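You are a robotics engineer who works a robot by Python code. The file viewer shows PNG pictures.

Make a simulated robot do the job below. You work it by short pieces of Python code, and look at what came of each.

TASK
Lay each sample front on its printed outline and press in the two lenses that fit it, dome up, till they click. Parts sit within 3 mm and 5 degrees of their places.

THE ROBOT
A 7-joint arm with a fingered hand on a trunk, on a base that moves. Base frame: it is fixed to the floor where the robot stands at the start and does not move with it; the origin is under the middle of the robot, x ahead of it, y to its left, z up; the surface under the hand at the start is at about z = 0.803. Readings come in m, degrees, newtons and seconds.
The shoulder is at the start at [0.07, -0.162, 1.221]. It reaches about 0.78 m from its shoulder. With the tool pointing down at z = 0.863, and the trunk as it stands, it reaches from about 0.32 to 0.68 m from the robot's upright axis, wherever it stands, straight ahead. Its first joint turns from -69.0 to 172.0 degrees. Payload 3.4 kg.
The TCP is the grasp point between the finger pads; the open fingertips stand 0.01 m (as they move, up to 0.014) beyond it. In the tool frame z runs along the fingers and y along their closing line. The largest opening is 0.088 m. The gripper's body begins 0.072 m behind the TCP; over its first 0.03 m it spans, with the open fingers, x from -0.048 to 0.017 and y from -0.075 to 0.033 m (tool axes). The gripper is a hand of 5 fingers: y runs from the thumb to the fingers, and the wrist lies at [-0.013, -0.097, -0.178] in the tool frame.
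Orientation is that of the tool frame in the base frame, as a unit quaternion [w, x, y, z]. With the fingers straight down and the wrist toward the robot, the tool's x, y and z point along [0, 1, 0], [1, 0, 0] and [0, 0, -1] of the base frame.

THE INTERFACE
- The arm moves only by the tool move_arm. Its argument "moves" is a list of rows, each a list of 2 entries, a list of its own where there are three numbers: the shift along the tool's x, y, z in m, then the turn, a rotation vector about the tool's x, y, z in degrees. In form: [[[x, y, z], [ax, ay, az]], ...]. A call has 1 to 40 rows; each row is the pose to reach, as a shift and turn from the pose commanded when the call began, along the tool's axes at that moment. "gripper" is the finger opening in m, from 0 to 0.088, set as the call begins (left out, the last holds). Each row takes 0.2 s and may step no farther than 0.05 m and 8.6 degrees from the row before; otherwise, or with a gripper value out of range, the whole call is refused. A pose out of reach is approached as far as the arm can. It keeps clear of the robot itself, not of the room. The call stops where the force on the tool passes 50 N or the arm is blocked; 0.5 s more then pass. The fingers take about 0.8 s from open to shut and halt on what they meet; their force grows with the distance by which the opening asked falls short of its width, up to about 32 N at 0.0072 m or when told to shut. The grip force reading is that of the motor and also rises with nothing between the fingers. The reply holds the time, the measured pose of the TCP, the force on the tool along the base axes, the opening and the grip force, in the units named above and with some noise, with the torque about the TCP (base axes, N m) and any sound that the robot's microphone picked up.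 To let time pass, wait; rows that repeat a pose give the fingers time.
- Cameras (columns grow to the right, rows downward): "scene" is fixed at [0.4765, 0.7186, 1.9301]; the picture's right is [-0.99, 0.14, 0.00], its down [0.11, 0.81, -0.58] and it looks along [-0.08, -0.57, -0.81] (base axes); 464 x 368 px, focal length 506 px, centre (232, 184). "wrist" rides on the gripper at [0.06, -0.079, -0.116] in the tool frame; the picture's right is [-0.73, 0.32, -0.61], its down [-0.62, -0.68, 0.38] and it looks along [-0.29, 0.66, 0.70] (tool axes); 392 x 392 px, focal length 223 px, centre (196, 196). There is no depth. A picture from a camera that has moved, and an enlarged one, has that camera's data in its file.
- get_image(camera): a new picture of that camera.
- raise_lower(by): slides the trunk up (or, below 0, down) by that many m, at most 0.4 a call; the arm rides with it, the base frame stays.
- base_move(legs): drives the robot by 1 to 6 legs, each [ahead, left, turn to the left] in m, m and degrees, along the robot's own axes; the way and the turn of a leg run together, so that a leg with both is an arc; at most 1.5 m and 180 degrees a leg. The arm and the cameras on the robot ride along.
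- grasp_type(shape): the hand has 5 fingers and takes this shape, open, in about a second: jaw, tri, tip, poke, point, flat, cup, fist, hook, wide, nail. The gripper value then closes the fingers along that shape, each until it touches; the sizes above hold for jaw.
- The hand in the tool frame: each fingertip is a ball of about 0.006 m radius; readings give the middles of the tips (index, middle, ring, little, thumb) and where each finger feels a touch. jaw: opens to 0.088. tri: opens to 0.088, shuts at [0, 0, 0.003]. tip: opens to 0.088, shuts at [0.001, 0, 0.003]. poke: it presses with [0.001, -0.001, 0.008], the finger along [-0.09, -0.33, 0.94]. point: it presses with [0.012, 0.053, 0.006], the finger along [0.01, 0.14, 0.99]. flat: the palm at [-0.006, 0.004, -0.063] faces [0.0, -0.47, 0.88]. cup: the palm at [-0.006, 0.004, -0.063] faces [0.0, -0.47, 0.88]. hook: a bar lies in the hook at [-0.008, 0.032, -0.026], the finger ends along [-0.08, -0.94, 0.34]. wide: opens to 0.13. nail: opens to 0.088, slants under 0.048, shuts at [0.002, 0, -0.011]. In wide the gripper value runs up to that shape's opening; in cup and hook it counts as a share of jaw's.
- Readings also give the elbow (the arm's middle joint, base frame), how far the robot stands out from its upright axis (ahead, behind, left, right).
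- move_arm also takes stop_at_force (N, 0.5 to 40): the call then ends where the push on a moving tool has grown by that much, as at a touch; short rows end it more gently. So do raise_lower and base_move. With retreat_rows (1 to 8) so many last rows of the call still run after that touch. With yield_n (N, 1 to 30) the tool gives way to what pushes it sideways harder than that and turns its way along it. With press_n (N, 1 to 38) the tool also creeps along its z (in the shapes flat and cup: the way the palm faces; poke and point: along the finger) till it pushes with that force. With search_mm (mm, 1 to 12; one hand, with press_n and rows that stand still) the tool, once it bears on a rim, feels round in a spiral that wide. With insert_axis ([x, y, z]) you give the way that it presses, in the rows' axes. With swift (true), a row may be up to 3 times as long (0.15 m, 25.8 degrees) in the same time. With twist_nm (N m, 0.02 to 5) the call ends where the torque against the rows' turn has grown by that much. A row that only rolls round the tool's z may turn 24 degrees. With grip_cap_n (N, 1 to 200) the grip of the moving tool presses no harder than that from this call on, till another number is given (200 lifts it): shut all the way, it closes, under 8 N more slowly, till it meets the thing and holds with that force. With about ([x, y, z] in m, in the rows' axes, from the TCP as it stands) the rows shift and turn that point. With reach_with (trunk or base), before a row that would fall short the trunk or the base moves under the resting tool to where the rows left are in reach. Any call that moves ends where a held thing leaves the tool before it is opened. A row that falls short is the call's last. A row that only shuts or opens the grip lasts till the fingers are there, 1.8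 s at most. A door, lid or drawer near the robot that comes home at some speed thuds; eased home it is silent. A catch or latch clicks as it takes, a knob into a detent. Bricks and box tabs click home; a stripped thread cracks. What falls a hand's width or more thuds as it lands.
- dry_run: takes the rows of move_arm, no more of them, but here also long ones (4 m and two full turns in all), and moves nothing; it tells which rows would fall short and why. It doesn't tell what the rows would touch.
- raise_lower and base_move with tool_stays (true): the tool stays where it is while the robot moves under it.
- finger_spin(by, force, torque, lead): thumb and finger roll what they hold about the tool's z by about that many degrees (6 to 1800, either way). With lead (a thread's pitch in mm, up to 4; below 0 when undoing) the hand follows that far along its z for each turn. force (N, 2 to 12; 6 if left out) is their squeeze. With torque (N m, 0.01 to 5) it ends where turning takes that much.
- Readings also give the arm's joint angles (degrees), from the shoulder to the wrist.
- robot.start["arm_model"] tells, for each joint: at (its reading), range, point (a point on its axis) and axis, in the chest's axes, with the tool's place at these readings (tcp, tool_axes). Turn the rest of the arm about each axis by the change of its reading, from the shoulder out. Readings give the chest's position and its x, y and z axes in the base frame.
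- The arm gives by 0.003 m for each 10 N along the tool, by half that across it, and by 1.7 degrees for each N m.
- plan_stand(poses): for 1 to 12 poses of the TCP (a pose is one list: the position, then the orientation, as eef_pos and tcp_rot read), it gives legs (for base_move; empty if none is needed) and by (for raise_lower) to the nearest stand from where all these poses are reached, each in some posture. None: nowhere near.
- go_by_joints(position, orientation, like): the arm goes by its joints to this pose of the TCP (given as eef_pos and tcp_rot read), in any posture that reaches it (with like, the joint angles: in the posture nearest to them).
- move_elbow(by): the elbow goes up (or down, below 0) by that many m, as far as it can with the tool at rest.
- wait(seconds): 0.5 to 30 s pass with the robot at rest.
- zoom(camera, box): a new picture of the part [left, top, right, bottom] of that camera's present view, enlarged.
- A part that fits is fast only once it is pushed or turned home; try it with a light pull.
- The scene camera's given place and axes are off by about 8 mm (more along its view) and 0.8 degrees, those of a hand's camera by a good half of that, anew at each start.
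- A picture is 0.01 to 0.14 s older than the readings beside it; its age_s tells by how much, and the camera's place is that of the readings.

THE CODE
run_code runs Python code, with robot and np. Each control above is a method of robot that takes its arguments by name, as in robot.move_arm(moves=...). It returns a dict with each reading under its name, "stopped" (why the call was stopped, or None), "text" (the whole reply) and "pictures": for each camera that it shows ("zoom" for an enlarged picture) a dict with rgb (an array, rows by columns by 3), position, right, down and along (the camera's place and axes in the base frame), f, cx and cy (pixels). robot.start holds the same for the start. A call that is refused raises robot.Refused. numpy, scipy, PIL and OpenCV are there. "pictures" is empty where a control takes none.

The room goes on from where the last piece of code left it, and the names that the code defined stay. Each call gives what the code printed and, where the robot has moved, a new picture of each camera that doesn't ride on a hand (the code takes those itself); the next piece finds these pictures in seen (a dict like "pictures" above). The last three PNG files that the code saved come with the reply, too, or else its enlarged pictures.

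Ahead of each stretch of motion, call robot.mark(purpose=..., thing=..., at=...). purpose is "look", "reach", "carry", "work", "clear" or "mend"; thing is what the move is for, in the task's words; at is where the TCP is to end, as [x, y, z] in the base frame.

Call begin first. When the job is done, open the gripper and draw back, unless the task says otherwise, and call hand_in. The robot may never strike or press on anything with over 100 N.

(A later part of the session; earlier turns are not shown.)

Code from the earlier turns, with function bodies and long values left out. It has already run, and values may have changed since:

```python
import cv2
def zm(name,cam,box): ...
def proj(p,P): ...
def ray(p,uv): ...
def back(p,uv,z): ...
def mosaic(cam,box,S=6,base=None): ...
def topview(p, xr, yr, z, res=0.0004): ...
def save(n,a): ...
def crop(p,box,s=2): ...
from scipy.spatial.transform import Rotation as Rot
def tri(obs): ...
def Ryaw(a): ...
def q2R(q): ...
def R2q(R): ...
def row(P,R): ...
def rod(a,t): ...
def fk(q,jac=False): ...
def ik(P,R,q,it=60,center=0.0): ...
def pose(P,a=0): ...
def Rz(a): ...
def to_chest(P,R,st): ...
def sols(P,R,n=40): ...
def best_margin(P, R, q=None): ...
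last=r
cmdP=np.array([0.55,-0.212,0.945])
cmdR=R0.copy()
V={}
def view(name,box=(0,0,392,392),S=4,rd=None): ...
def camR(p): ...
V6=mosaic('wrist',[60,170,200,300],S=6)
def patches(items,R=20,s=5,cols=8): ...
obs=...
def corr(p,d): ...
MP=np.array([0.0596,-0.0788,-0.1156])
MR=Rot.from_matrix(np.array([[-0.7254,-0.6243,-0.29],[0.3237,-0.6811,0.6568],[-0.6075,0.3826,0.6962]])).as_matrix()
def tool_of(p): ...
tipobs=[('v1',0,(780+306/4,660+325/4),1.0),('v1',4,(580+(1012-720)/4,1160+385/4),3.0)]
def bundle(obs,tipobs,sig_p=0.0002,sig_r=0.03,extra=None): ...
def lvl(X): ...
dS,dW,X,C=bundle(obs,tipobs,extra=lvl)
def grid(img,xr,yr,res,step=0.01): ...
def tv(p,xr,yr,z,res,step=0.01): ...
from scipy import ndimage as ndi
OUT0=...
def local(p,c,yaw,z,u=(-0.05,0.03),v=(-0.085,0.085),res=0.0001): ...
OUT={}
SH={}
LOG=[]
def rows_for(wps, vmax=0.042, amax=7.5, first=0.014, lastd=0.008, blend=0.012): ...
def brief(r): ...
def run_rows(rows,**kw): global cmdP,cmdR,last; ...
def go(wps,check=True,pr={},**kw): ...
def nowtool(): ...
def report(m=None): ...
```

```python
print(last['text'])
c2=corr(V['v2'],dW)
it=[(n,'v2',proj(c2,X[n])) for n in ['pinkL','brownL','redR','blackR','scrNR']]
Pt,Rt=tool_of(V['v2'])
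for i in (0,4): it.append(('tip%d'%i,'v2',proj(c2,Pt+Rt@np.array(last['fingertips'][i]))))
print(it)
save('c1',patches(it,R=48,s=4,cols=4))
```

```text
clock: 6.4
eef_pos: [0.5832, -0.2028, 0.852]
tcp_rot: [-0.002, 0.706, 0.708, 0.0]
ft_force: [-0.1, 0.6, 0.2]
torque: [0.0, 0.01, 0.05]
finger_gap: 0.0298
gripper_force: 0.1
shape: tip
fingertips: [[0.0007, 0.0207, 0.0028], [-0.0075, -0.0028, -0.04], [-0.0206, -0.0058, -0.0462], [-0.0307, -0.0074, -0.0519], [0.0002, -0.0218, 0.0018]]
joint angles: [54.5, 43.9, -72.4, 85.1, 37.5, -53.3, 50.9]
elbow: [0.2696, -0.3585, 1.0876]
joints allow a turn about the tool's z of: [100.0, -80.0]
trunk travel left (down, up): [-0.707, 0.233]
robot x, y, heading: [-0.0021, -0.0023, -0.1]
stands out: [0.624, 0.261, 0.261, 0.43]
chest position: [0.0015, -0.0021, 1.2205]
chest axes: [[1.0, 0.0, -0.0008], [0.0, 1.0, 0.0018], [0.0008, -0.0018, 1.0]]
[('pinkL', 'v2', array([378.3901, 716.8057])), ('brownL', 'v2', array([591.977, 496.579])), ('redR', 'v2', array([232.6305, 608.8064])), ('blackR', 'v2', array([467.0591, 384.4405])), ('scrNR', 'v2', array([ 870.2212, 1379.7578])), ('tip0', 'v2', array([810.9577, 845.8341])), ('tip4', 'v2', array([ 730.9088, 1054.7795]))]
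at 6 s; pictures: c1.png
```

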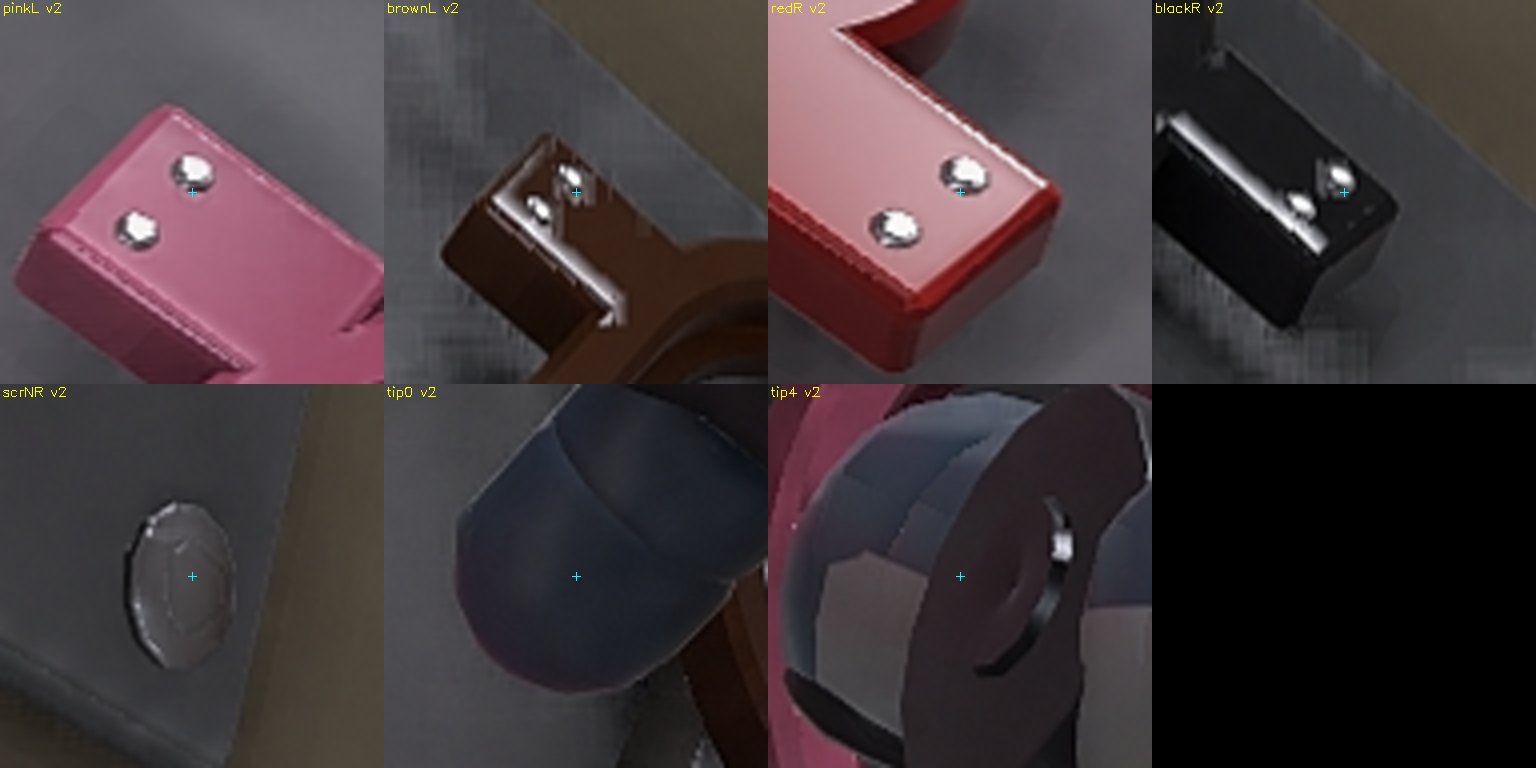

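```python
d={'pinkL':(-6.75,2.4),'brownL':(-5.1,1),'redR':(-7.6,2.5),'blackR':(-6.5,0.3),'scrNR':(-2.75,2.3)}
for n,v,uv in it[:5]: obs[n]['v2']=tuple(uv+d[n])
tipobs+= [('v2',0,it[5][2]+(0.2,-1.2),1.0),('v2',4,it[6][2]+(-2,-1.5),3.0)]
dS,dW,X,C=bundle(obs,tipobs,extra=lvl)
print()
_=bundle(obs,tipobs,sig_p=0.0015,sig_r=0.15,extra=lvl)
for k in ['v0','v1','v2']:
    m=V[k];rd=m['rd']; P,R=tool_of(m)
    p,Rr,pt=fk(np.array(rd['joint angles'])); Cc=np.array(rd['chest axes']).T
    print(k,'cam-reading',(P-rd['eef_pos'])*1e3,'fk-reading',(Cc@p+rd['chest position']-rd['eef_pos'])*1e3,Rot.from_matrix(R@q2R(rd['tcp_rot']).T).as_rotvec(degrees=True),Rot.from_matrix(Cc@Rr@q2R(rd['tcp_rot']).T).as_rotvec(degrees=True))
print(LOG[-1][1], V['v2']['position'])
```

```text
cost 25.86081034569128 dof 52
scene [-2.3802 -5.2791 20.1714] [0.0019 0.6032 0.1148] 
wrist [-1.5527  1.9003  4.1555] [-0.4801 -0.1006  0.0356] sd [0.3232 0.483  0.932 ] [0.1349 0.0797 0.1526]
v0 [0.1025 0.0459 0.0464] [ 0.0084  0.0143 -0.0296]
v1 [-0.281   0.0439 -0.1556] [-0.0072 -0.0316  0.0036]
v2 [ 0.1734 -0.0923  0.1051] [-0.0031  0.0176  0.0267]
pinkL [ 0.5856 -0.1314  0.8203] [0.7 0.5 0.9] {'v0': (0.0, 0.5), 'v1': (-0.2, -0.1), 's0': (-0.1, -0.1), 'v2': (0.0, -0.2)}
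pinkR [ 0.5865 -0.2738  0.8204] [0.8 0.5 0.9] {'v0': (0.1, 0.2), 'v1': (-0.2, -0.1), 's0': (-0.1, 0.2)}
brownL [ 0.6632 -0.1309  0.8203] [0.8 0.5 0.9] {'v0': (-0.4, 0.0), 'v1': (0.0, 0.0), 's0': (-0.2, -0.3), 'v2': (0.2, -0.1)}
brownR [ 0.6642 -0.2732  0.8203] [0.9 0.5 0.9] {'v0': (0.1, -0.0), 'v1': (-0.0, 0.2), 's0': (-0.1, 0.2)}
redR [ 0.5854 -0.1045  0.8203] [0.7 0.5 0.9] {'v0': (-0.0, 0.5), 'v1': (-0.1, -0.0), 's0': (-0.1, -0.0), 'v2': (0.1, -0.3)}
blackR [ 0.6629 -0.0971  0.8203] [0.8 0.5 0.9] {'v0': (-0.4, -0.6), 'v1': (-0.4, 0.1), 's0': (0.1, -0.1), 'v2': (0.6, 0.3)}
scrFR [ 0.6872 -0.2793  0.8062] [0.9 0.6 0.9] {'v0': (0.1, 0.0), 'v1': (0.2, -0.2), 's0': (0.3, 0.2)}
scrNR [ 0.5421 -0.2804  0.8062] [0.7 0.6 0.9] {'v0': (0.6, -0.4), 's0': (0.2, -0.4), 'v2': (-0.5, 0.2)}
scrL [ 0.5038 -0.3624  0.8062] [0.9 0.7 0.9] {'v0': (0.3, -0.2), 'v1': (-0.2, 0.3), 's0': (0.0, 0.1)}

cost 11.774208571553908 dof 52
scene [ 0.5083 -5.2416 12.4434] [-0.044   0.5087 -0.0171] 
wrist [-1.5556  2.4237  4.3463] [-0.3034 -0.1095 -0.0281] sd [0.6011 0.6221 0.9374] [0.193  0.2081 0.1903]
v0 [ 0.8604  0.6311 -0.4987] [ 0.0455 -0.0023 -0.0647]
v1 [-0.6386 -0.3247 -0.217 ] [-0.0189 -0.0206 -0.0156]
v2 [-0.4796 -0.5809  0.6883] [-0.0381  0.0178  0.0773]
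pinkL [ 0.5866 -0.1308  0.8187] [1.4 1.2 1.9] {'v0': (0.0, 0.2), 'v1': (-0.0, -0.1), 's0': (-0.0, -0.1), 'v2': (-0.0, -0.1)}
pinkR [ 0.5879 -0.2741  0.8187] [1.5 1.3 1.9] {'v0': (-0.0, 0.2), 'v1': (-0.0, -0.1), 's0': (-0.1, 0.1)}
brownL [ 0.6647 -0.1301  0.8187] [1.8 1.2 1.9] {'v0': (-0.2, 0.1), 'v1': (0.1, 0.1), 's0': (-0.2, -0.3), 'v2': (-0.1, -0.1)}
brownR [ 0.6661 -0.2733  0.8187] [1.8 1.4 1.9] {'v0': (0.0, 0.0), 'v1': (-0.1, 0.1), 's0': (-0.2, 0.1)}
redR [ 0.5862 -0.1038  0.8187] [1.4 1.2 1.9] {'v0': (0.1, 0.1), 'v1': (0.1, -0.1), 's0': (0.0, -0.0), 'v2': (-0.1, -0.1)}
blackR [ 0.6642 -0.0962  0.8187] [1.8 1.3 1.9] {'v0': (-0.1, -0.6), 'v1': (-0.2, 0.1), 's0': (0.1, -0.1), 'v2': (0.2, 0.2)}
scrFR [ 0.6894 -0.2794  0.8043] [2.  1.4 2. ] {'v0': (0.1, 0.3), 'v1': (0.1, -0.2), 's0': (0.1, 0.3)}
scrNR [ 0.5432 -0.281   0.8042] [1.3 1.3 2. ] {'v0': (0.1, -0.2), 's0': (0.3, -0.2), 'v2': (-0.1, 0.0)}
scrL [ 0.5049 -0.3636  0.8043] [1.4 1.6 2. ] {'v0': (0.1, -0.1), 'v1': (0.0, 0.1), 's0': (-0.0, 0.1)}
v0 cam-reading [ 0.9475  0.139  -0.5877] fk-reading [ 0.5786  2.9912 -0.3289] [-0.0042  0.0141 -0.0843] [-0.1499  0.0729  0.0031]
v1 cam-reading [-0.4444 -0.8982 -0.0701] fk-reading [ 0.4145  2.4953 -0.279 ] [ 0.     -0.0151  0.0866] [-0.0974 -0.067   0.0506]
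v2 cam-reading [-2.0264  0.0083 -0.2124] fk-reading [-0.3035  1.6644  0.4941] [ 0.0078 -0.0627  0.1035] [-0.0928 -0.0824  0.0303]
{} [ 0.5023 -0.1439  0.9677]
at 6 s; pictures: none, as the robot has not moved
```

```python
keep={k:V[k]['position'].copy() for k in ['v0','v1','v2']}
for k in keep:
    P,R=tool_of(V[k]); V[k]['position']=np.array(V[k]['rd']['eef_pos'])+R@MP
alt=bundle(obs,tipobs,extra=lvl)
for k in keep: V[k]['position']=keep[k]
```

```text
cost 19.811824495064247 dof 52
scene [ 1.0622 -7.6552  9.5448] [-0.158   0.4299  0.156 ] 
wrist [-2.5201  2.7476  4.5907] [-0.2034  0.2646  0.0935] sd [0.3207 0.4782 0.9284] [0.1339 0.0794 0.1519]
v0 [ 0.0363 -0.0494  0.0121] [ 0.0196  0.0017 -0.017 ]
v1 [0.0814 0.0193 0.0078] [-0.0072  0.0075  0.0007]
v2 [-0.1248  0.0237 -0.0184] [-0.0126 -0.0057  0.0186]
pinkL [ 0.5882 -0.1314  0.8191] [0.7 0.5 0.9] {'v0': (-0.1, 0.3), 'v1': (0.2, -0.1), 's0': (0.1, -0.2), 'v2': (-0.1, -0.2)}
pinkR [ 0.5893 -0.2746  0.8191] [0.8 0.5 0.9] {'v0': (0.1, 0.2), 'v1': (0.0, -0.1), 's0': (0.1, 0.3)}
brownL [ 0.6666 -0.1308  0.8191] [0.8 0.5 0.9] {'v0': (-0.3, 0.0), 'v1': (0.2, -0.0), 's0': (-0.3, -0.2), 'v2': (-0.1, 0.1)}
brownR [ 0.6677 -0.2741  0.8192] [0.9 0.5 0.9] {'v0': (0.2, 0.2), 'v1': (-0.3, 0.1), 's0': (-0.2, 0.2)}
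redR [ 0.588  -0.1043  0.8191] [0.7 0.5 0.9] {'v0': (-0.2, 0.4), 'v1': (0.3, 0.0), 's0': (0.1, -0.2), 'v2': (-0.1, -0.3)}
blackR [ 0.6662 -0.0968  0.8191] [0.8 0.5 0.9] {'v0': (-0.3, -0.6), 'v1': (-0.2, -0.0), 's0': (0.1, 0.0), 'v2': (0.4, 0.4)}
scrFR [ 0.6911 -0.2804  0.8049] [0.9 0.6 0.9] {'v0': (0.2, 0.4), 'v1': (-0.3, -0.2), 's0': (-0.1, 0.1)}
scrNR [ 0.5446 -0.2813  0.8047] [0.7 0.6 0.8] {'v0': (0.6, -0.6), 's0': (0.2, -0.3), 'v2': (-0.5, 0.3)}
scrL [ 0.506  -0.3637  0.8047] [0.9 0.7 0.9] {'v0': (0.1, -0.4), 'v1': (0.1, 0.4), 's0': (0.1, 0.3)}
at 6 s; pictures: none, as the robot has not moved
```

```python
go([([0.5844,-0.2033,0.8187],Ryaw(0.45))],pr=dict(first=0.01,lastd=0.004))
report()
r=run_rows([row(cmdP,cmdR)],gripper=0.0,grip_cap_n=5)
report()
m=view('v3',box=(60,120,300,360),S=6)
```

```text
clock 7.8 | eef_pos [0.5844, -0.202, 0.8194] | ft_force [0.0, -0.2, -0.2] | finger_gap 0.0331 | gripper_force 0.0 | joint [51.9, 41.1, -72.7, 79.2, 35.5, -48.8, 50.4] | tips [-0.0008, 0.0214, 0.0035] [-0.0002, -0.0231, 0.0019] | stopped None
   >> joints allow a turn about the tool's z of: [100.0, -30.0]
tool by camera - cmd (mm) [ 1.1181 -0.1362  0.186 ] deg [ 0.2575  0.1809 -0.274 ] | reading-cmd [0.  1.3 0.7] [ 0.1614  0.1627 -0.2879]
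clock 9.3 | eef_pos [0.5843, -0.2018, 0.8198] | ft_force [0.3, -0.2, 1.6] | finger_gap 0.0036 | gripper_force 2.5 | joint [51.9, 41.2, -72.7, 79.3, 35.5, -48.9, 50.4] | tips [-0.0002, 0.0112, 0.0028] [0.0001, -0.009, 0.0024] | stopped None
   >> mean force: [-0.12, 0.06, 0.22]
   >> touch: [[0.0001, 0.0076, 0.0039], -, -, -, [-0.0005, -0.0069, 0.0032]]
   >> joints allow a turn about the tool's z of: [100.0, -30.0]
tool by camera - cmd (mm) [0.9032 0.0735 0.6388] deg [ 0.265   0.137  -0.2778] | reading-cmd [-0.1  1.5  1.1] [ 0.1614  0.1627 -0.2879]
at 9 s; pictures: scene, v3.png
```

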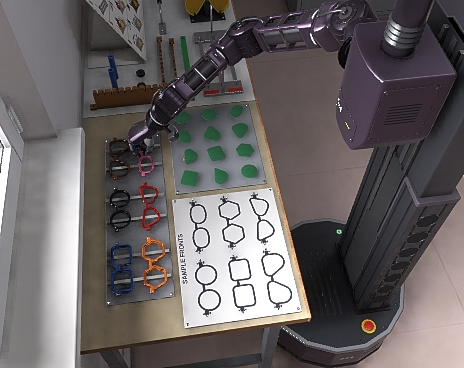

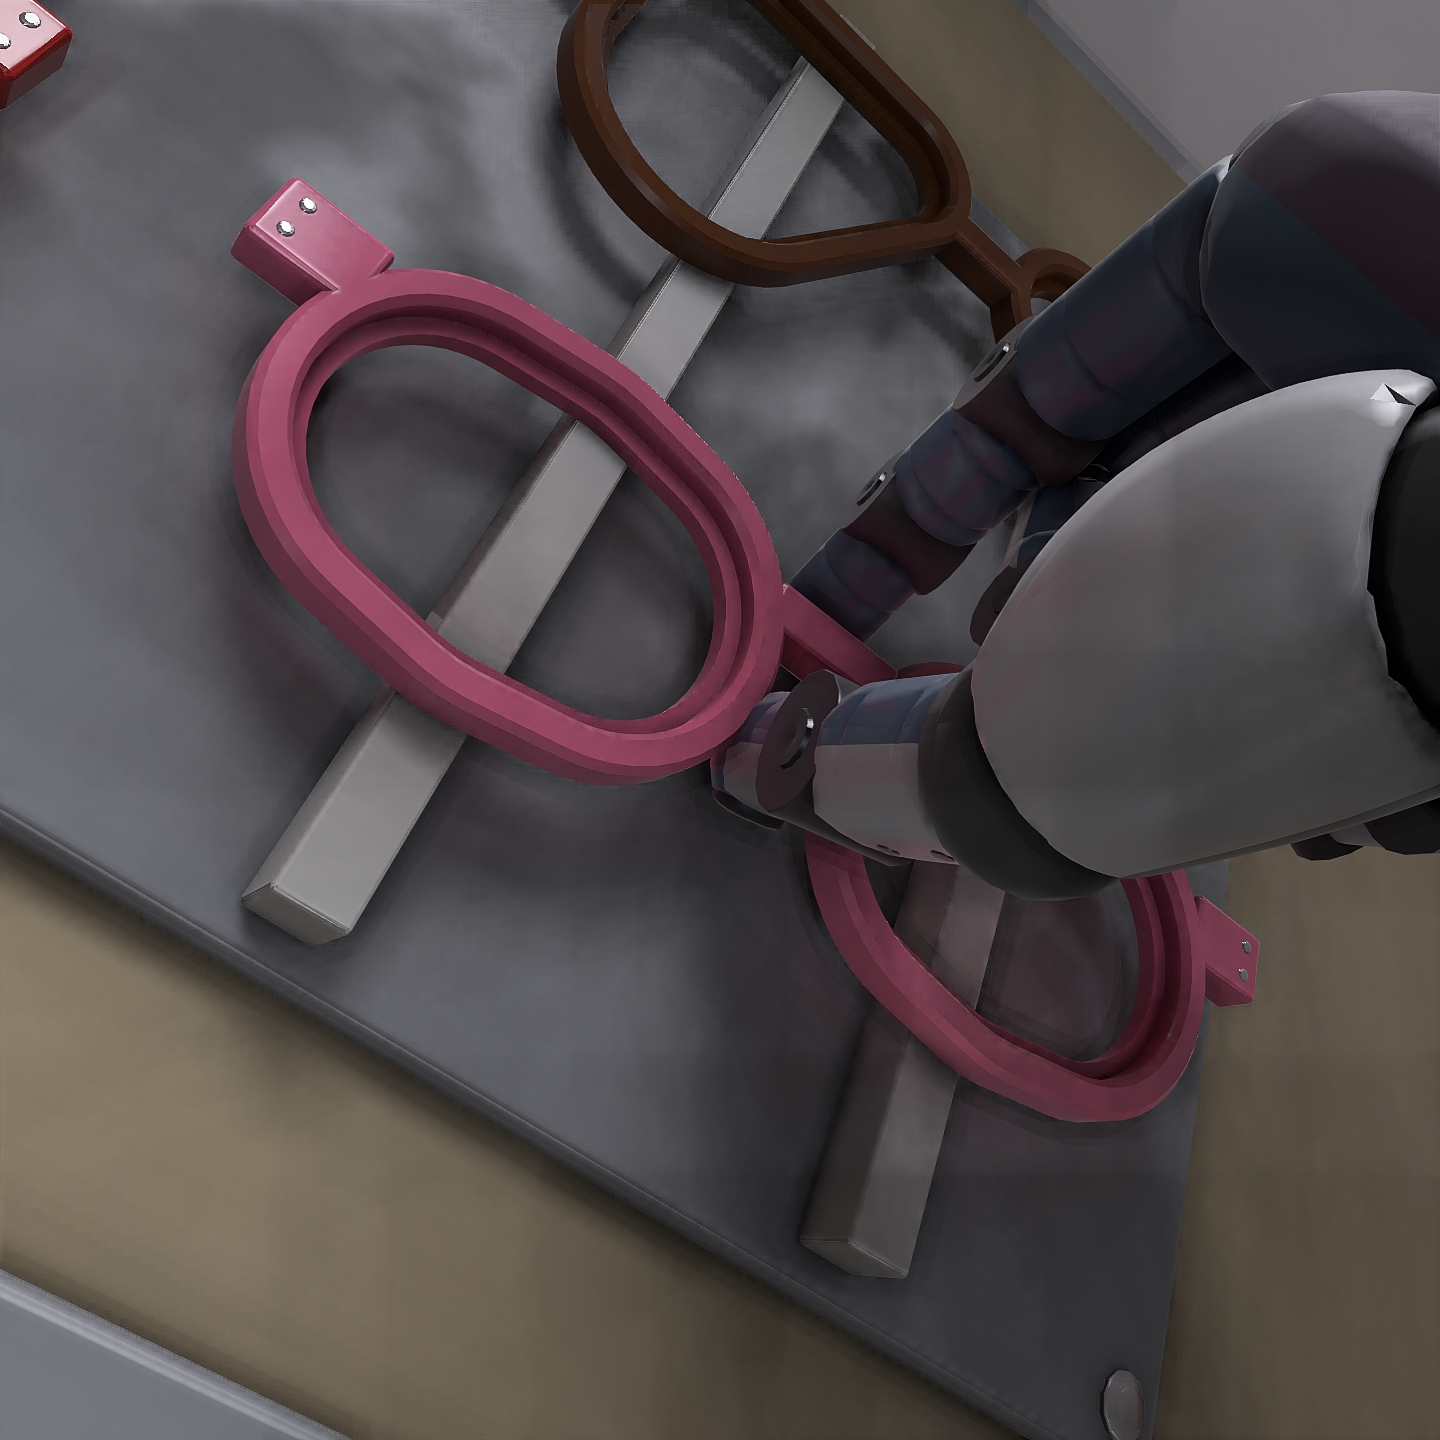

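```python
m=view('v3',box=(0,40,330,392),S=6)
import os; os.remove('v3.png')
c3=corr(V['v3'],dW)
it=[(n,'v3',proj(c3,X[n])) for n in ['brownL','redR','blackR','scrNR','pinkL','pinkR']]
print(it)
save('c1',patches(it,R=64,s=3,cols=3))
save('c2',tv(c3,[0.545,0.615],[-0.285,-0.12],0.8203,0.00011))
```

```text
[('brownL', 'v3', array([975.2379, 368.5434])), ('redR', 'v3', array([360.8489, 508.856 ])), ('blackR', 'v3', array([762.4853, 165.6647])), ('scrNR', 'v3', array([1485.4611, 1898.3408])), ('pinkL', 'v3', array([624.5946, 714.2253])), ('pinkR', 'v3', array([1600.814 , 1477.9614]))]
at 9 s; pictures: c1.png, c2.png
```

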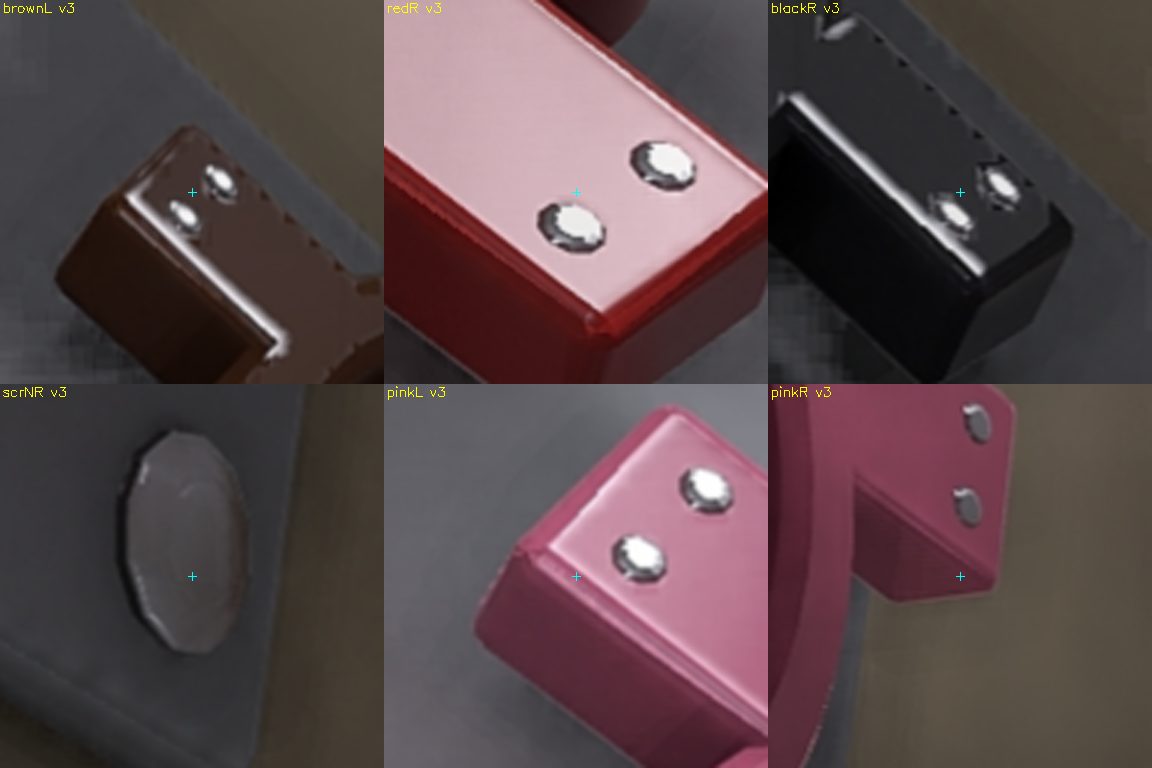

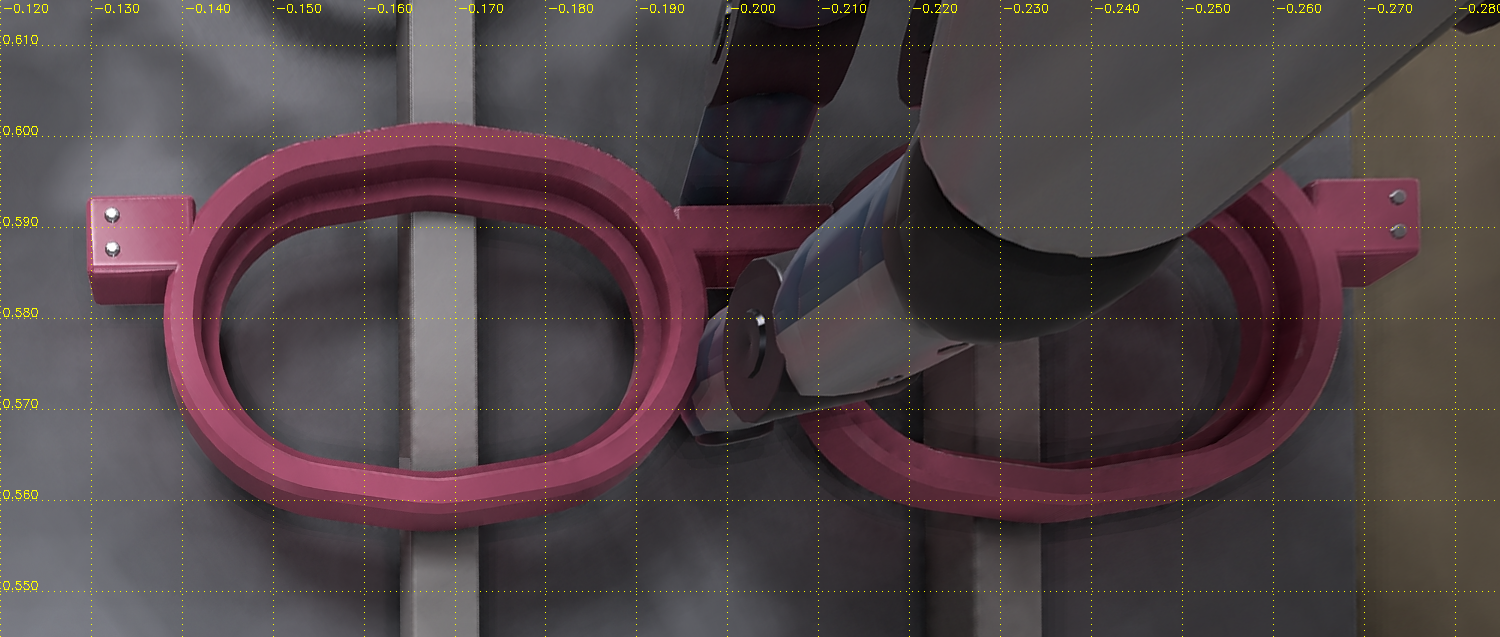

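```python
d={'brownL':(3.3,2.7),'redR':(13.8,1.3),'blackR':(5.3,3.3),'scrNR':(-2.7,-11.3)}
for n,v,uv in it[:4]: obs[n]['v3']=tuple(uv+d[n])
h1=bundle(obs,tipobs,extra=lvl)
ks=['v0','v1','v2','v3']
keep={k:V[k]['position'].copy() for k in ks}
for k in keep:
    P,R=tool_of(V[k]); V[k]['position']=np.array(V[k]['rd']['eef_pos'])+R@MP
print()
h2=bundle(obs,tipobs,extra=lvl)
for k in keep: V[k]['position']=keep[k]
```

```text
cost 52.32449686704177 dof 60
scene [-0.2878 -5.8595 16.7602] [-0.0309  0.5122  0.052 ] 
wrist [-1.9627  2.2374  4.3412] [-0.3724  0.0412 -0.047 ] sd [0.2952 0.4584 0.9285] [0.1254 0.0663 0.1483]
v0 [ 0.1143  0.1093 -0.0395] [-0.002   0.0102 -0.0272]
v1 [-0.273  -0.0072  0.0273] [ 0.001  -0.0308  0.0091]
v2 [ 0.2649 -0.1911  0.5996] [0.0082 0.0262 0.0382]
v3 [-0.1116  0.0853 -0.5889] [-0.0083 -0.0044 -0.0198]
pinkL [ 0.5864 -0.1317  0.8195] [0.6 0.5 0.8] {'v0': (-0.2, 0.4), 'v1': (-0.1, -0.1), 's0': (0.0, -0.1), 'v2': (0.2, -0.2)}
pinkR [ 0.5876 -0.2744  0.8195] [0.7 0.5 0.8] {'v0': (0.2, 0.4), 'v1': (-0.3, -0.2), 's0': (-0.1, 0.2)}
brownL [ 0.6643 -0.1311  0.8194] [0.7 0.5 0.8] {'v0': (-0.4, -0.0), 'v1': (0.1, 0.2), 's0': (-0.1, -0.2), 'v2': (0.1, 0.2), 'v3': (0.1, -0.2)}
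brownR [ 0.6656 -0.2738  0.8195] [0.8 0.5 0.8] {'v0': (0.2, 0.1), 'v1': (-0.3, 0.2), 's0': (-0.2, 0.2)}
redR [ 0.5861 -0.1048  0.8195] [0.7 0.5 0.8] {'v0': (0.1, 0.4), 'v1': (0.4, 0.0), 's0': (-0.1, -0.2), 'v2': (0.9, -0.2), 'v3': (-0.7, -0.0)}
blackR [ 0.6639 -0.0972  0.8194] [0.7 0.5 0.8] {'v0': (-0.5, -0.9), 'v1': (-0.4, 0.0), 's0': (0.1, -0.0), 'v2': (0.6, 0.3), 'v3': (0.1, 0.1)}
scrFR [ 0.6887 -0.2799  0.8053] [0.8 0.5 0.8] {'v0': (0.2, 0.2), 'v1': (-0.1, -0.2), 's0': (0.1, 0.1)}
scrNR [ 0.5431 -0.2811  0.8052] [0.7 0.6 0.8] {'v0': (0.4, -0.2), 's0': (0.2, -0.2), 'v2': (-1.2, -0.4), 'v3': (0.6, 0.2)}
scrL [ 0.5047 -0.3634  0.8054] [0.8 0.7 0.8] {'v0': (0.4, -0.0), 'v1': (-0.4, 0.1), 's0': (0.1, 0.1)}

cost 62.025605342965235 dof 60
scene [-2.6495 -6.4717 11.6881] [-0.1333  0.6031  0.2726] 
wrist [-1.803   2.0703  4.2495] [-0.4232  0.0135  0.2177] sd [0.2958 0.4579 0.9292] [0.125  0.0662 0.148 ]
v0 [ 0.0967 -0.1109  0.0643] [ 0.0306  0.0149 -0.0115]
v1 [-0.0394  0.0905 -0.141 ] [-0.0156 -0.0055  0.0021]
v2 [-0.5893  0.268  -0.4409] [-0.031  -0.0402  0.0297]
v3 [ 0.5247 -0.2519  0.5152] [ 0.0143  0.0325 -0.0174]
pinkL [ 0.5873 -0.1307  0.8195] [0.6 0.5 0.8] {'v0': (0.2, 0.3), 'v1': (0.0, -0.1), 's0': (-0.1, -0.2), 'v2': (-0.2, -0.1)}
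pinkR [ 0.5878 -0.2738  0.8195] [0.7 0.5 0.8] {'v0': (-0.0, -0.1), 'v1': (0.0, 0.0), 's0': (0.0, 0.0)}
brownL [ 0.6654 -0.1304  0.8195] [0.7 0.5 0.8] {'v0': (-0.3, 0.1), 'v1': (0.1, 0.0), 's0': (-0.2, -0.2), 'v2': (0.0, -0.1), 'v3': (0.0, -0.0)}
brownR [ 0.666  -0.2734  0.8195] [0.8 0.5 0.8] {'v0': (0.0, -0.2), 'v1': (0.0, 0.2), 's0': (-0.0, 0.1)}
redR [ 0.5872 -0.1037  0.8195] [0.7 0.5 0.8] {'v0': (0.2, 0.5), 'v1': (0.1, 0.0), 's0': (-0.1, -0.1), 'v2': (-0.3, -0.1), 'v3': (0.1, -0.1)}
blackR [ 0.6652 -0.0964  0.8196] [0.7 0.5 0.8] {'v0': (-0.4, -0.8), 'v1': (-0.5, -0.3), 's0': (0.0, 0.1), 'v2': (0.2, -0.2), 'v3': (0.2, 0.5)}
scrFR [ 0.6894 -0.2798  0.805 ] [0.8 0.5 0.8] {'v0': (0.1, 0.2), 'v1': (0.1, -0.1), 's0': (0.1, 0.4)}
scrNR [ 0.5432 -0.2805  0.8048] [0.7 0.6 0.8] {'v0': (0.4, -0.2), 's0': (0.3, -0.3), 'v2': (-1.0, 1.1), 'v3': (0.4, -0.7)}
scrL [ 0.5045 -0.3627  0.8048] [0.8 0.7 0.8] {'v0': (0.2, -0.5), 'v1': (-0.1, 0.4), 's0': (-0.0, 0.2)}
at 9 s; pictures: none, as the robot has not moved
```

```python
dS,dW,X,C=bundle(obs,tipobs,sig_p=0.0009,sig_r=0.03,extra=lvl)
def true_tool(c,dW):
    # tool pose from a corrected camera
    Cc=camR(c)@Rot.from_rotvec(dW[3:6]).as_matrix().T; pos=c['position']-Cc@dW[:3]
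    R=Cc@MR.T; return pos-R@MP,R
cm={'v0':np.array(robot.start['eef_pos']),'v1':np.array([0.55,-0.212,0.945]),'v2':np.array([0.583,-0.203,0.850]),'v3':cmdP}
for k in ks:
    P,R=true_tool(C[k],dW); print(k,'true-cam',(P-tool_of(V[k])[0])*1e3,'true-reading',(P-V[k]['rd']['eef_pos'])*1e3,'true-cmd',(P-cm[k])*1e3)
    rd=V[k]['rd'];p,Rr,pt=fk(np.array(rd['joint angles'])); Cc=np.array(rd['chest axes']).T; print('    true-fk',(P-(Cc@p+rd['chest position']))*1e3)
```

```text
cost 22.52264987085313 dof 60
scene [ 0.4014 -6.1948 15.3622] [-0.0527  0.4906  0.0114] 
wrist [-1.8399  2.3827  4.3687] [-0.3206 -0.0066 -0.0562] sd [0.4633 0.5389 0.9331] [0.1596 0.1512 0.1739]
v0 [ 0.5492  0.3732 -0.2107] [ 0.0108 -0.0018 -0.0211]
v1 [-0.4946 -0.0977  0.0344] [-0.0027 -0.0029  0.0063]
v2 [ 0.1355 -0.3941  0.8034] [-0.0087  0.0049  0.0342]
v3 [-0.3016  0.0027 -0.6433] [-0.      0.0005 -0.0194]
pinkL [ 0.5865 -0.1315  0.8192] [0.9 0.7 1.2] {'v0': (-0.0, 0.4), 'v1': (0.0, -0.1), 's0': (-0.0, -0.1), 'v2': (-0.0, -0.2)}
pinkR [ 0.5878 -0.2744  0.8193] [1.  0.8 1.2] {'v0': (0.1, 0.2), 'v1': (-0.1, -0.1), 's0': (-0.1, 0.2)}
brownL [ 0.6645 -0.1308  0.8192] [1.1 0.7 1.2] {'v0': (-0.4, 0.1), 'v1': (0.1, 0.1), 's0': (-0.1, -0.2), 'v2': (0.1, 0.0), 'v3': (0.0, -0.1)}
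brownR [ 0.6659 -0.2736  0.8193] [1.2 0.8 1.2] {'v0': (0.1, 0.0), 'v1': (-0.1, 0.2), 's0': (-0.2, 0.1)}
redR [ 0.5862 -0.1045  0.8192] [0.9 0.7 1.2] {'v0': (0.2, 0.4), 'v1': (0.4, -0.0), 's0': (-0.0, -0.1), 'v2': (0.3, -0.2), 'v3': (-0.4, 0.0)}
blackR [ 0.664  -0.0969  0.8192] [1.2 0.8 1.2] {'v0': (-0.5, -0.8), 'v1': (-0.4, -0.1), 's0': (0.1, -0.0), 'v2': (0.4, -0.1), 'v3': (0.1, 0.4)}
scrFR [ 0.6891 -0.2798  0.8049] [1.3 0.9 1.2] {'v0': (0.1, 0.2), 'v1': (-0.0, -0.1), 's0': (0.0, 0.2)}
scrNR [ 0.5432 -0.2812  0.8048] [0.9 0.8 1.2] {'v0': (0.4, -0.3), 's0': (0.2, -0.2), 'v2': (-0.9, 0.5), 'v3': (0.4, -0.2)}
scrL [ 0.5049 -0.3636  0.8049] [1.  1.1 1.2] {'v0': (0.2, -0.2), 'v1': (-0.1, 0.2), 's0': (0.1, 0.2)}
v0 true-cam [-0.1926 -0.558   0.3465] true-reading [ 0.7548 -0.4191 -0.2412] true-cmd [ 0.7548 -0.4191 -0.2412]
    true-fk [ 0.1762 -3.4103  0.0877]
v1 true-cam [-0.0787  0.4144 -0.2936] true-reading [-0.5231 -0.4838 -0.3637] true-cmd [-0.5231 -1.1838 -0.4637]
    true-fk [-0.9376 -2.9791 -0.0847]
v2 true-cam [ 0.8212 -0.0913 -0.3352] true-reading [-1.2051 -0.083  -0.5476] true-cmd [-1.0051  0.117   1.4524]
    true-fk [-0.9017 -1.7474 -1.0417]
v3 true-cam [-0.5193  0.3939  0.2725] true-reading [ 0.4839 -1.0326 -0.1887] true-cmd [0.3839 0.4674 0.9113]
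    true-fk [-0.528  -1.5397 -0.6455]
at 9 s; pictures: none, as the robot has not moved
```

```python
a=back(C['v3'],it[4][2]+(32.2,-17.2),0.8193); b=back(C['v3'],it[5][2]+(3.8,-37),0.8193)
P,R=true_tool(C['v3'],dW); mid=R.T@((a+b)/2-P); print(a,b,np.linalg.norm(a-b),'front in tool',mid,'yaw',np.degrees(np.arctan2(-(a-b)[0],(a-b)[1])))
tgt=np.array([0.465-mid[1],0.0383-mid[0],0.829])
robot.mark(purpose='carry',thing='pink sample front',at=[float(tgt[0]),float(tgt[1]),0.812])
wps=[(cmdP+[0,0,0.04],cmdR),([tgt[0],tgt[1],0.862],Ryaw(0.4)),(tgt,Ryaw(0.4))]
go(wps,pr=dict(first=0.008,lastd=0.007))
report()
m=view('v4',box=(0,40,330,392),S=5)
```

```text
[ 0.5897 -0.1319  0.8193] [ 0.5921 -0.2747  0.8193] 0.1428845869318123 front in tool [-0.0005  0.0061  0.0003] yaw 0.9764652913947649
clock 12.4 | eef_pos [0.459, 0.0387, 0.8292] | ft_force [-0.6, 0.5, -0.1] | finger_gap 0.0034 | gripper_force 4.8 | joint [69.4, 15.7, -109.2, 101.5, 26.1, -76.7, 104.0] | tips [0.0006, 0.0095, 0.0029] [0.0, -0.0064, 0.0023] | stopped None
   >> touch: [[0.0011, 0.005, 0.0038], -, -, -, [0.0003, -0.0034, 0.0016]]
   >> joints allow a turn about the tool's z of: [90.0, -80.0]
tool by camera - cmd (mm) [-0.0299  0.3991  0.0628] deg [0.4335 0.0685 0.1994] | reading-cmd [ 0.091 -0.105  0.2  ] [0.2421 0.2438 0.1669]
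at 12 s; pictures: scene, v4.png
```

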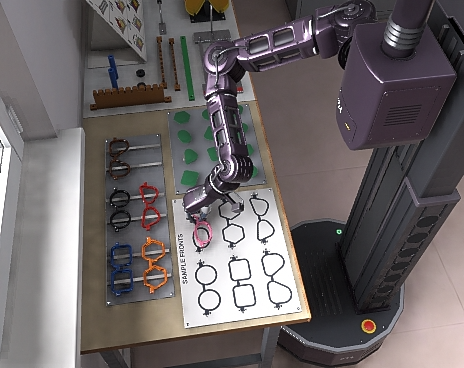

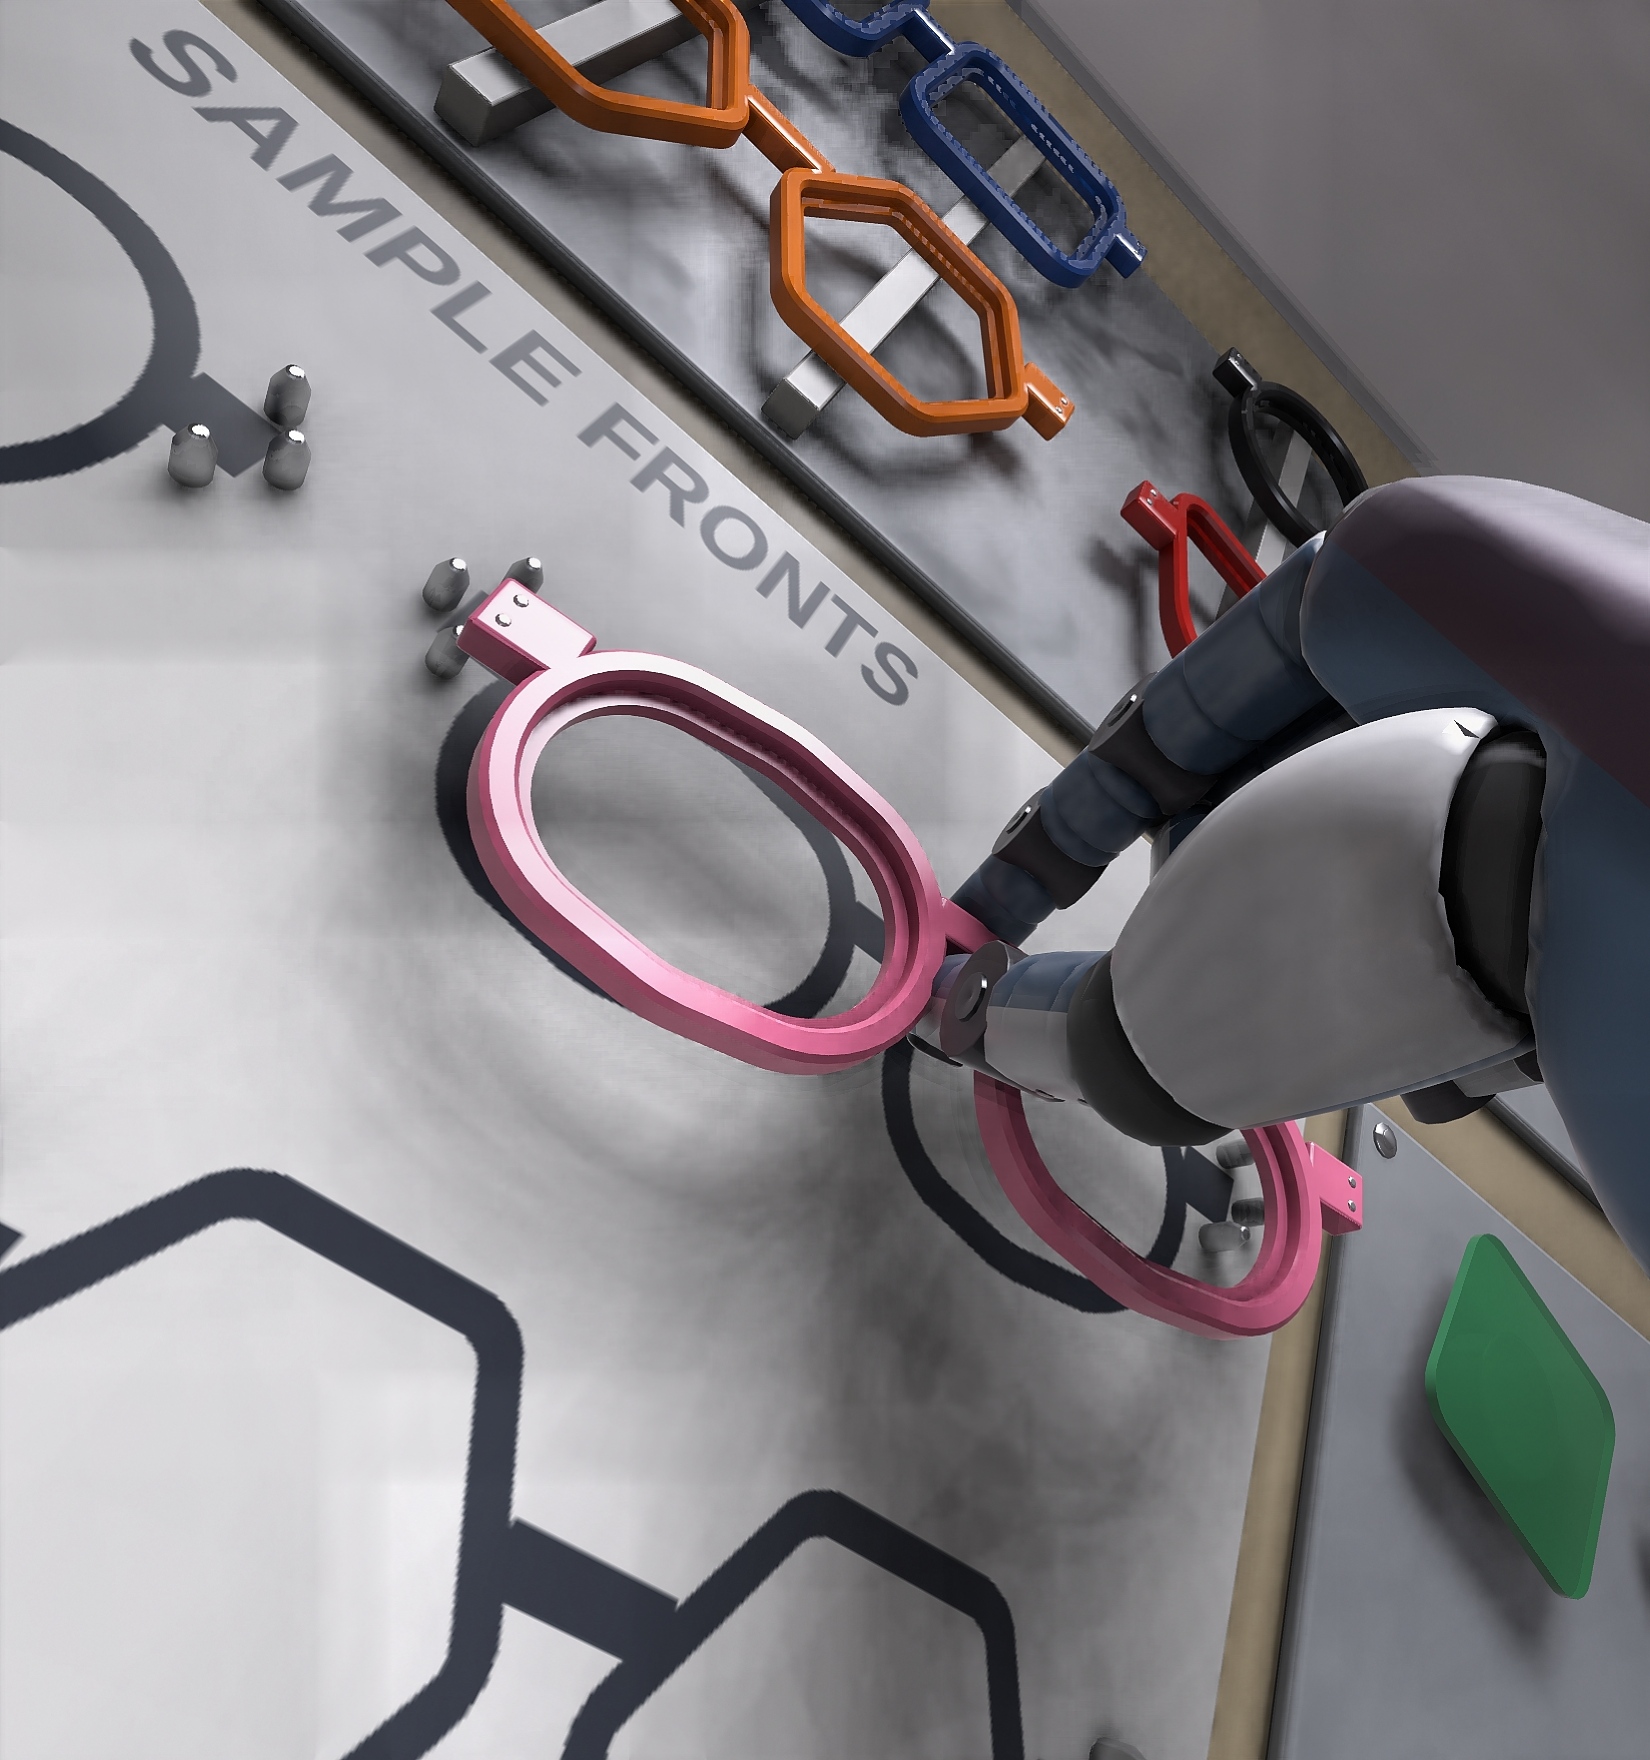

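```python
def rect(p,P,half,res):
    n=int(half/res); g=(np.arange(-n,n+1))*res; A,B=np.meshgrid(-g,-g,indexing='ij')
    uv=proj(p,np.stack([P[0]+A,P[1]+B,np.full_like(A,P[2])],-1)).astype(np.float32)-0.5
    H,W=p['rgb'].shape[:2]
    if uv[...,0].min()<0 or uv[...,1].min()<0 or uv[...,0].max()>W-1 or uv[...,1].max()>H-1: return None
    return cv2.remap(p['rgb'],uv[...,0],uv[...,1],cv2.INTER_LINEAR)
def match(ca,cb,P,half=0.006,srch=0.004,res=0.00015):
    a=rect(ca,P,half,res); b=rect(cb,P,half+srch,res)
    if a is None or b is None: return None
    f=lambda x:cv2.GaussianBlur(x.astype(np.float32).mean(2),(0,0),1.5)
    r=cv2.matchTemplate(f(b),f(a),cv2.TM_CCOEFF_NORMED); i,j=np.unravel_index(r.argmax(),r.shape)
    if not(0<i<r.shape[0]-1 and 0<j<r.shape[1]-1): return None
    Hs=np.array([[r[i+1,j]+r[i-1,j]-2*r[i,j],(r[i+1,j+1]+r[i-1,j-1]-r[i+1,j-1]-r[i-1,j+1])/4],[0,r[i,j+1]+r[i,j-1]-2*r[i,j]]]);Hs[1,0]=Hs[0,1]
    ev=np.linalg.eigvalsh(-Hs)
    if ev[0]<=0 or ev[0]/ev[1]<0.1: return None
    dd=-np.linalg.solve(Hs,[(r[i+1,j]-r[i-1,j])/2,(r[i,j+1]-r[i,j-1])/2])
    off=-(np.array([i,j])+dd-(np.array(r.shape)-1)/2)*res
    return r[i,j],off
ZS=0.8045
xr,yr=[0.25,0.52],[-0.05,0.30]
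T=topview(C['s0'],xr,yr,ZS,0.0003).mean(2).astype(np.float32)
cs=cv2.goodFeaturesToTrack(cv2.GaussianBlur(T,(0,0),2),260,0.02,25,blockSize=15)[:,0]
SP=np.array([[xr[1]-c[1]*0.0003,yr[1]-c[0]*0.0003,ZS] for c in cs])
# drop points near the pins
keepm=[]
for P in SP:
    ok=P[0]>0.258 and -0.035<P[1]<0.285
    for k,(c,yw) in OUT.items():
        if abs(P[0]-c[0])<0.02 and abs(abs(P[1]-c[1])-0.075)<0.016: ok=False
    keepm.append(ok)
SP=SP[keepm]; SPuv=proj(C['s0'],SP); print(len(SP))
def sheet_matches(v,cw,thr=0.93):
    out={}
    for i,uv in enumerate(SPuv):
        P=back(C['s0'],uv,ZS); m=match(C['s0'],cw,P)
        if m and m[0]>thr: out['sh%d'%i]=(uv,proj(cw,P+[m[1][0],m[1][1],0]),m[0],m[1],P)
    return out
mm=sheet_matches('v4',corr(V['v4'],dW))
for k,t in mm.items(): print(k,t[4],round(float(t[2]),3),t[3]*1e3)
```

```text
66
sh30 [0.3862 0.0483 0.8045] 0.997 [2.6096 2.9653]
sh43 [0.3949 0.0612 0.8045] 0.991 [2.8525 3.1197]
sh44 [0.3946 0.087  0.8045] 0.997 [2.8136 3.7041]
sh47 [0.3952 0.0159 0.8045] 0.984 [2.7847 2.3986]
at 12 s; pictures: none, as the robot has not moved
```

```python
def sheet_matches(v,cw,thr=0.93,srch=0.004):
    out={}
    for i,uv in enumerate(SPuv):
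        P=back(C['s0'],uv,ZS); m=match(C['s0'],cw,P,srch=srch)
        if m and m[0]>thr: out['sh%d'%i]=(uv,proj(cw,P+[m[1][0],m[1][1],0]),m[0],m[1],P)
    return out
ZS=0.8075
c4=corr(V['v4'],dW)
mm=sheet_matches('v4',c4,srch=0.005,thr=0.9)
for k,t in mm.items(): print(k,t[4],round(float(t[2]),3),t[3]*1e3)
it=[('redL','v4',(1150,497)),('orangeR','v4',(1062,406)),('scrLL','v4',(1385,1140)),('blackL','v4',(1234,358)),('redL','s0',(348,832)),('orangeR','s0',(351,888)),('scrLL','s0',(527,610)),('blackL','s0',(161,842))]
save('c1',patches(it,R=24,s=6,cols=4))
```

```text
sh0 [0.5034 0.1871 0.8075] 0.993 [2.519  2.2406]
sh1 [0.5088 0.106  0.8075] 0.977 [2.3928 2.0289]
sh2 [0.5097 0.0656 0.8075] 0.976 [2.3267 2.0415]
sh3 [0.5103 0.074  0.8075] 0.985 [2.3394 2.0112]
sh4 [0.51   0.1359 0.8075] 0.993 [2.4467 2.1036]
sh5 [0.5082 0.1518 0.8075] 0.992 [2.4814 2.124 ]
sh6 [0.5052 0.1781 0.8075] 0.991 [2.4945 2.2227]
sh7 [0.5058 0.115  0.8075] 0.973 [2.3855 2.0271]
sh8 [0.5025 0.1359 0.8075] 0.992 [2.4319 2.0927]
sh9 [0.5025 0.1455 0.8075] 0.994 [2.436  2.1175]
sh13 [0.5028 0.0809 0.8075] 0.983 [2.2991 2.0203]
sh14 [0.5103 0.17   0.8075] 0.988 [2.5667 2.1703]
sh16 [0.5103 0.162  0.8075] 0.991 [2.5667 2.1457]
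sh19 [0.5109 0.0875 0.8075] 0.968 [2.4169 2.0552]
sh22 [0.5022 0.1662 0.8075] 0.989 [2.4076 2.1695]
sh26 [0.5088 0.0976 0.8075] 0.986 [2.4256 2.0515]
sh28 [0.469  0.1551 0.8075] 0.959 [2.4294 2.358 ]
sh29 [0.5025 0.0893 0.8075] 0.985 [2.3038 2.0337]
sh30 [0.3864 0.0501 0.8075] 0.997 [2.2098 2.13  ]
sh43 [0.3951 0.0629 0.8075] 0.992 [2.1904 2.1083]
sh44 [0.3948 0.0887 0.8075] 0.997 [2.1555 2.1286]
sh47 [0.3954 0.0178 0.8075] 0.984 [2.1202 2.2345]
at 12 s; pictures: c1.png
```

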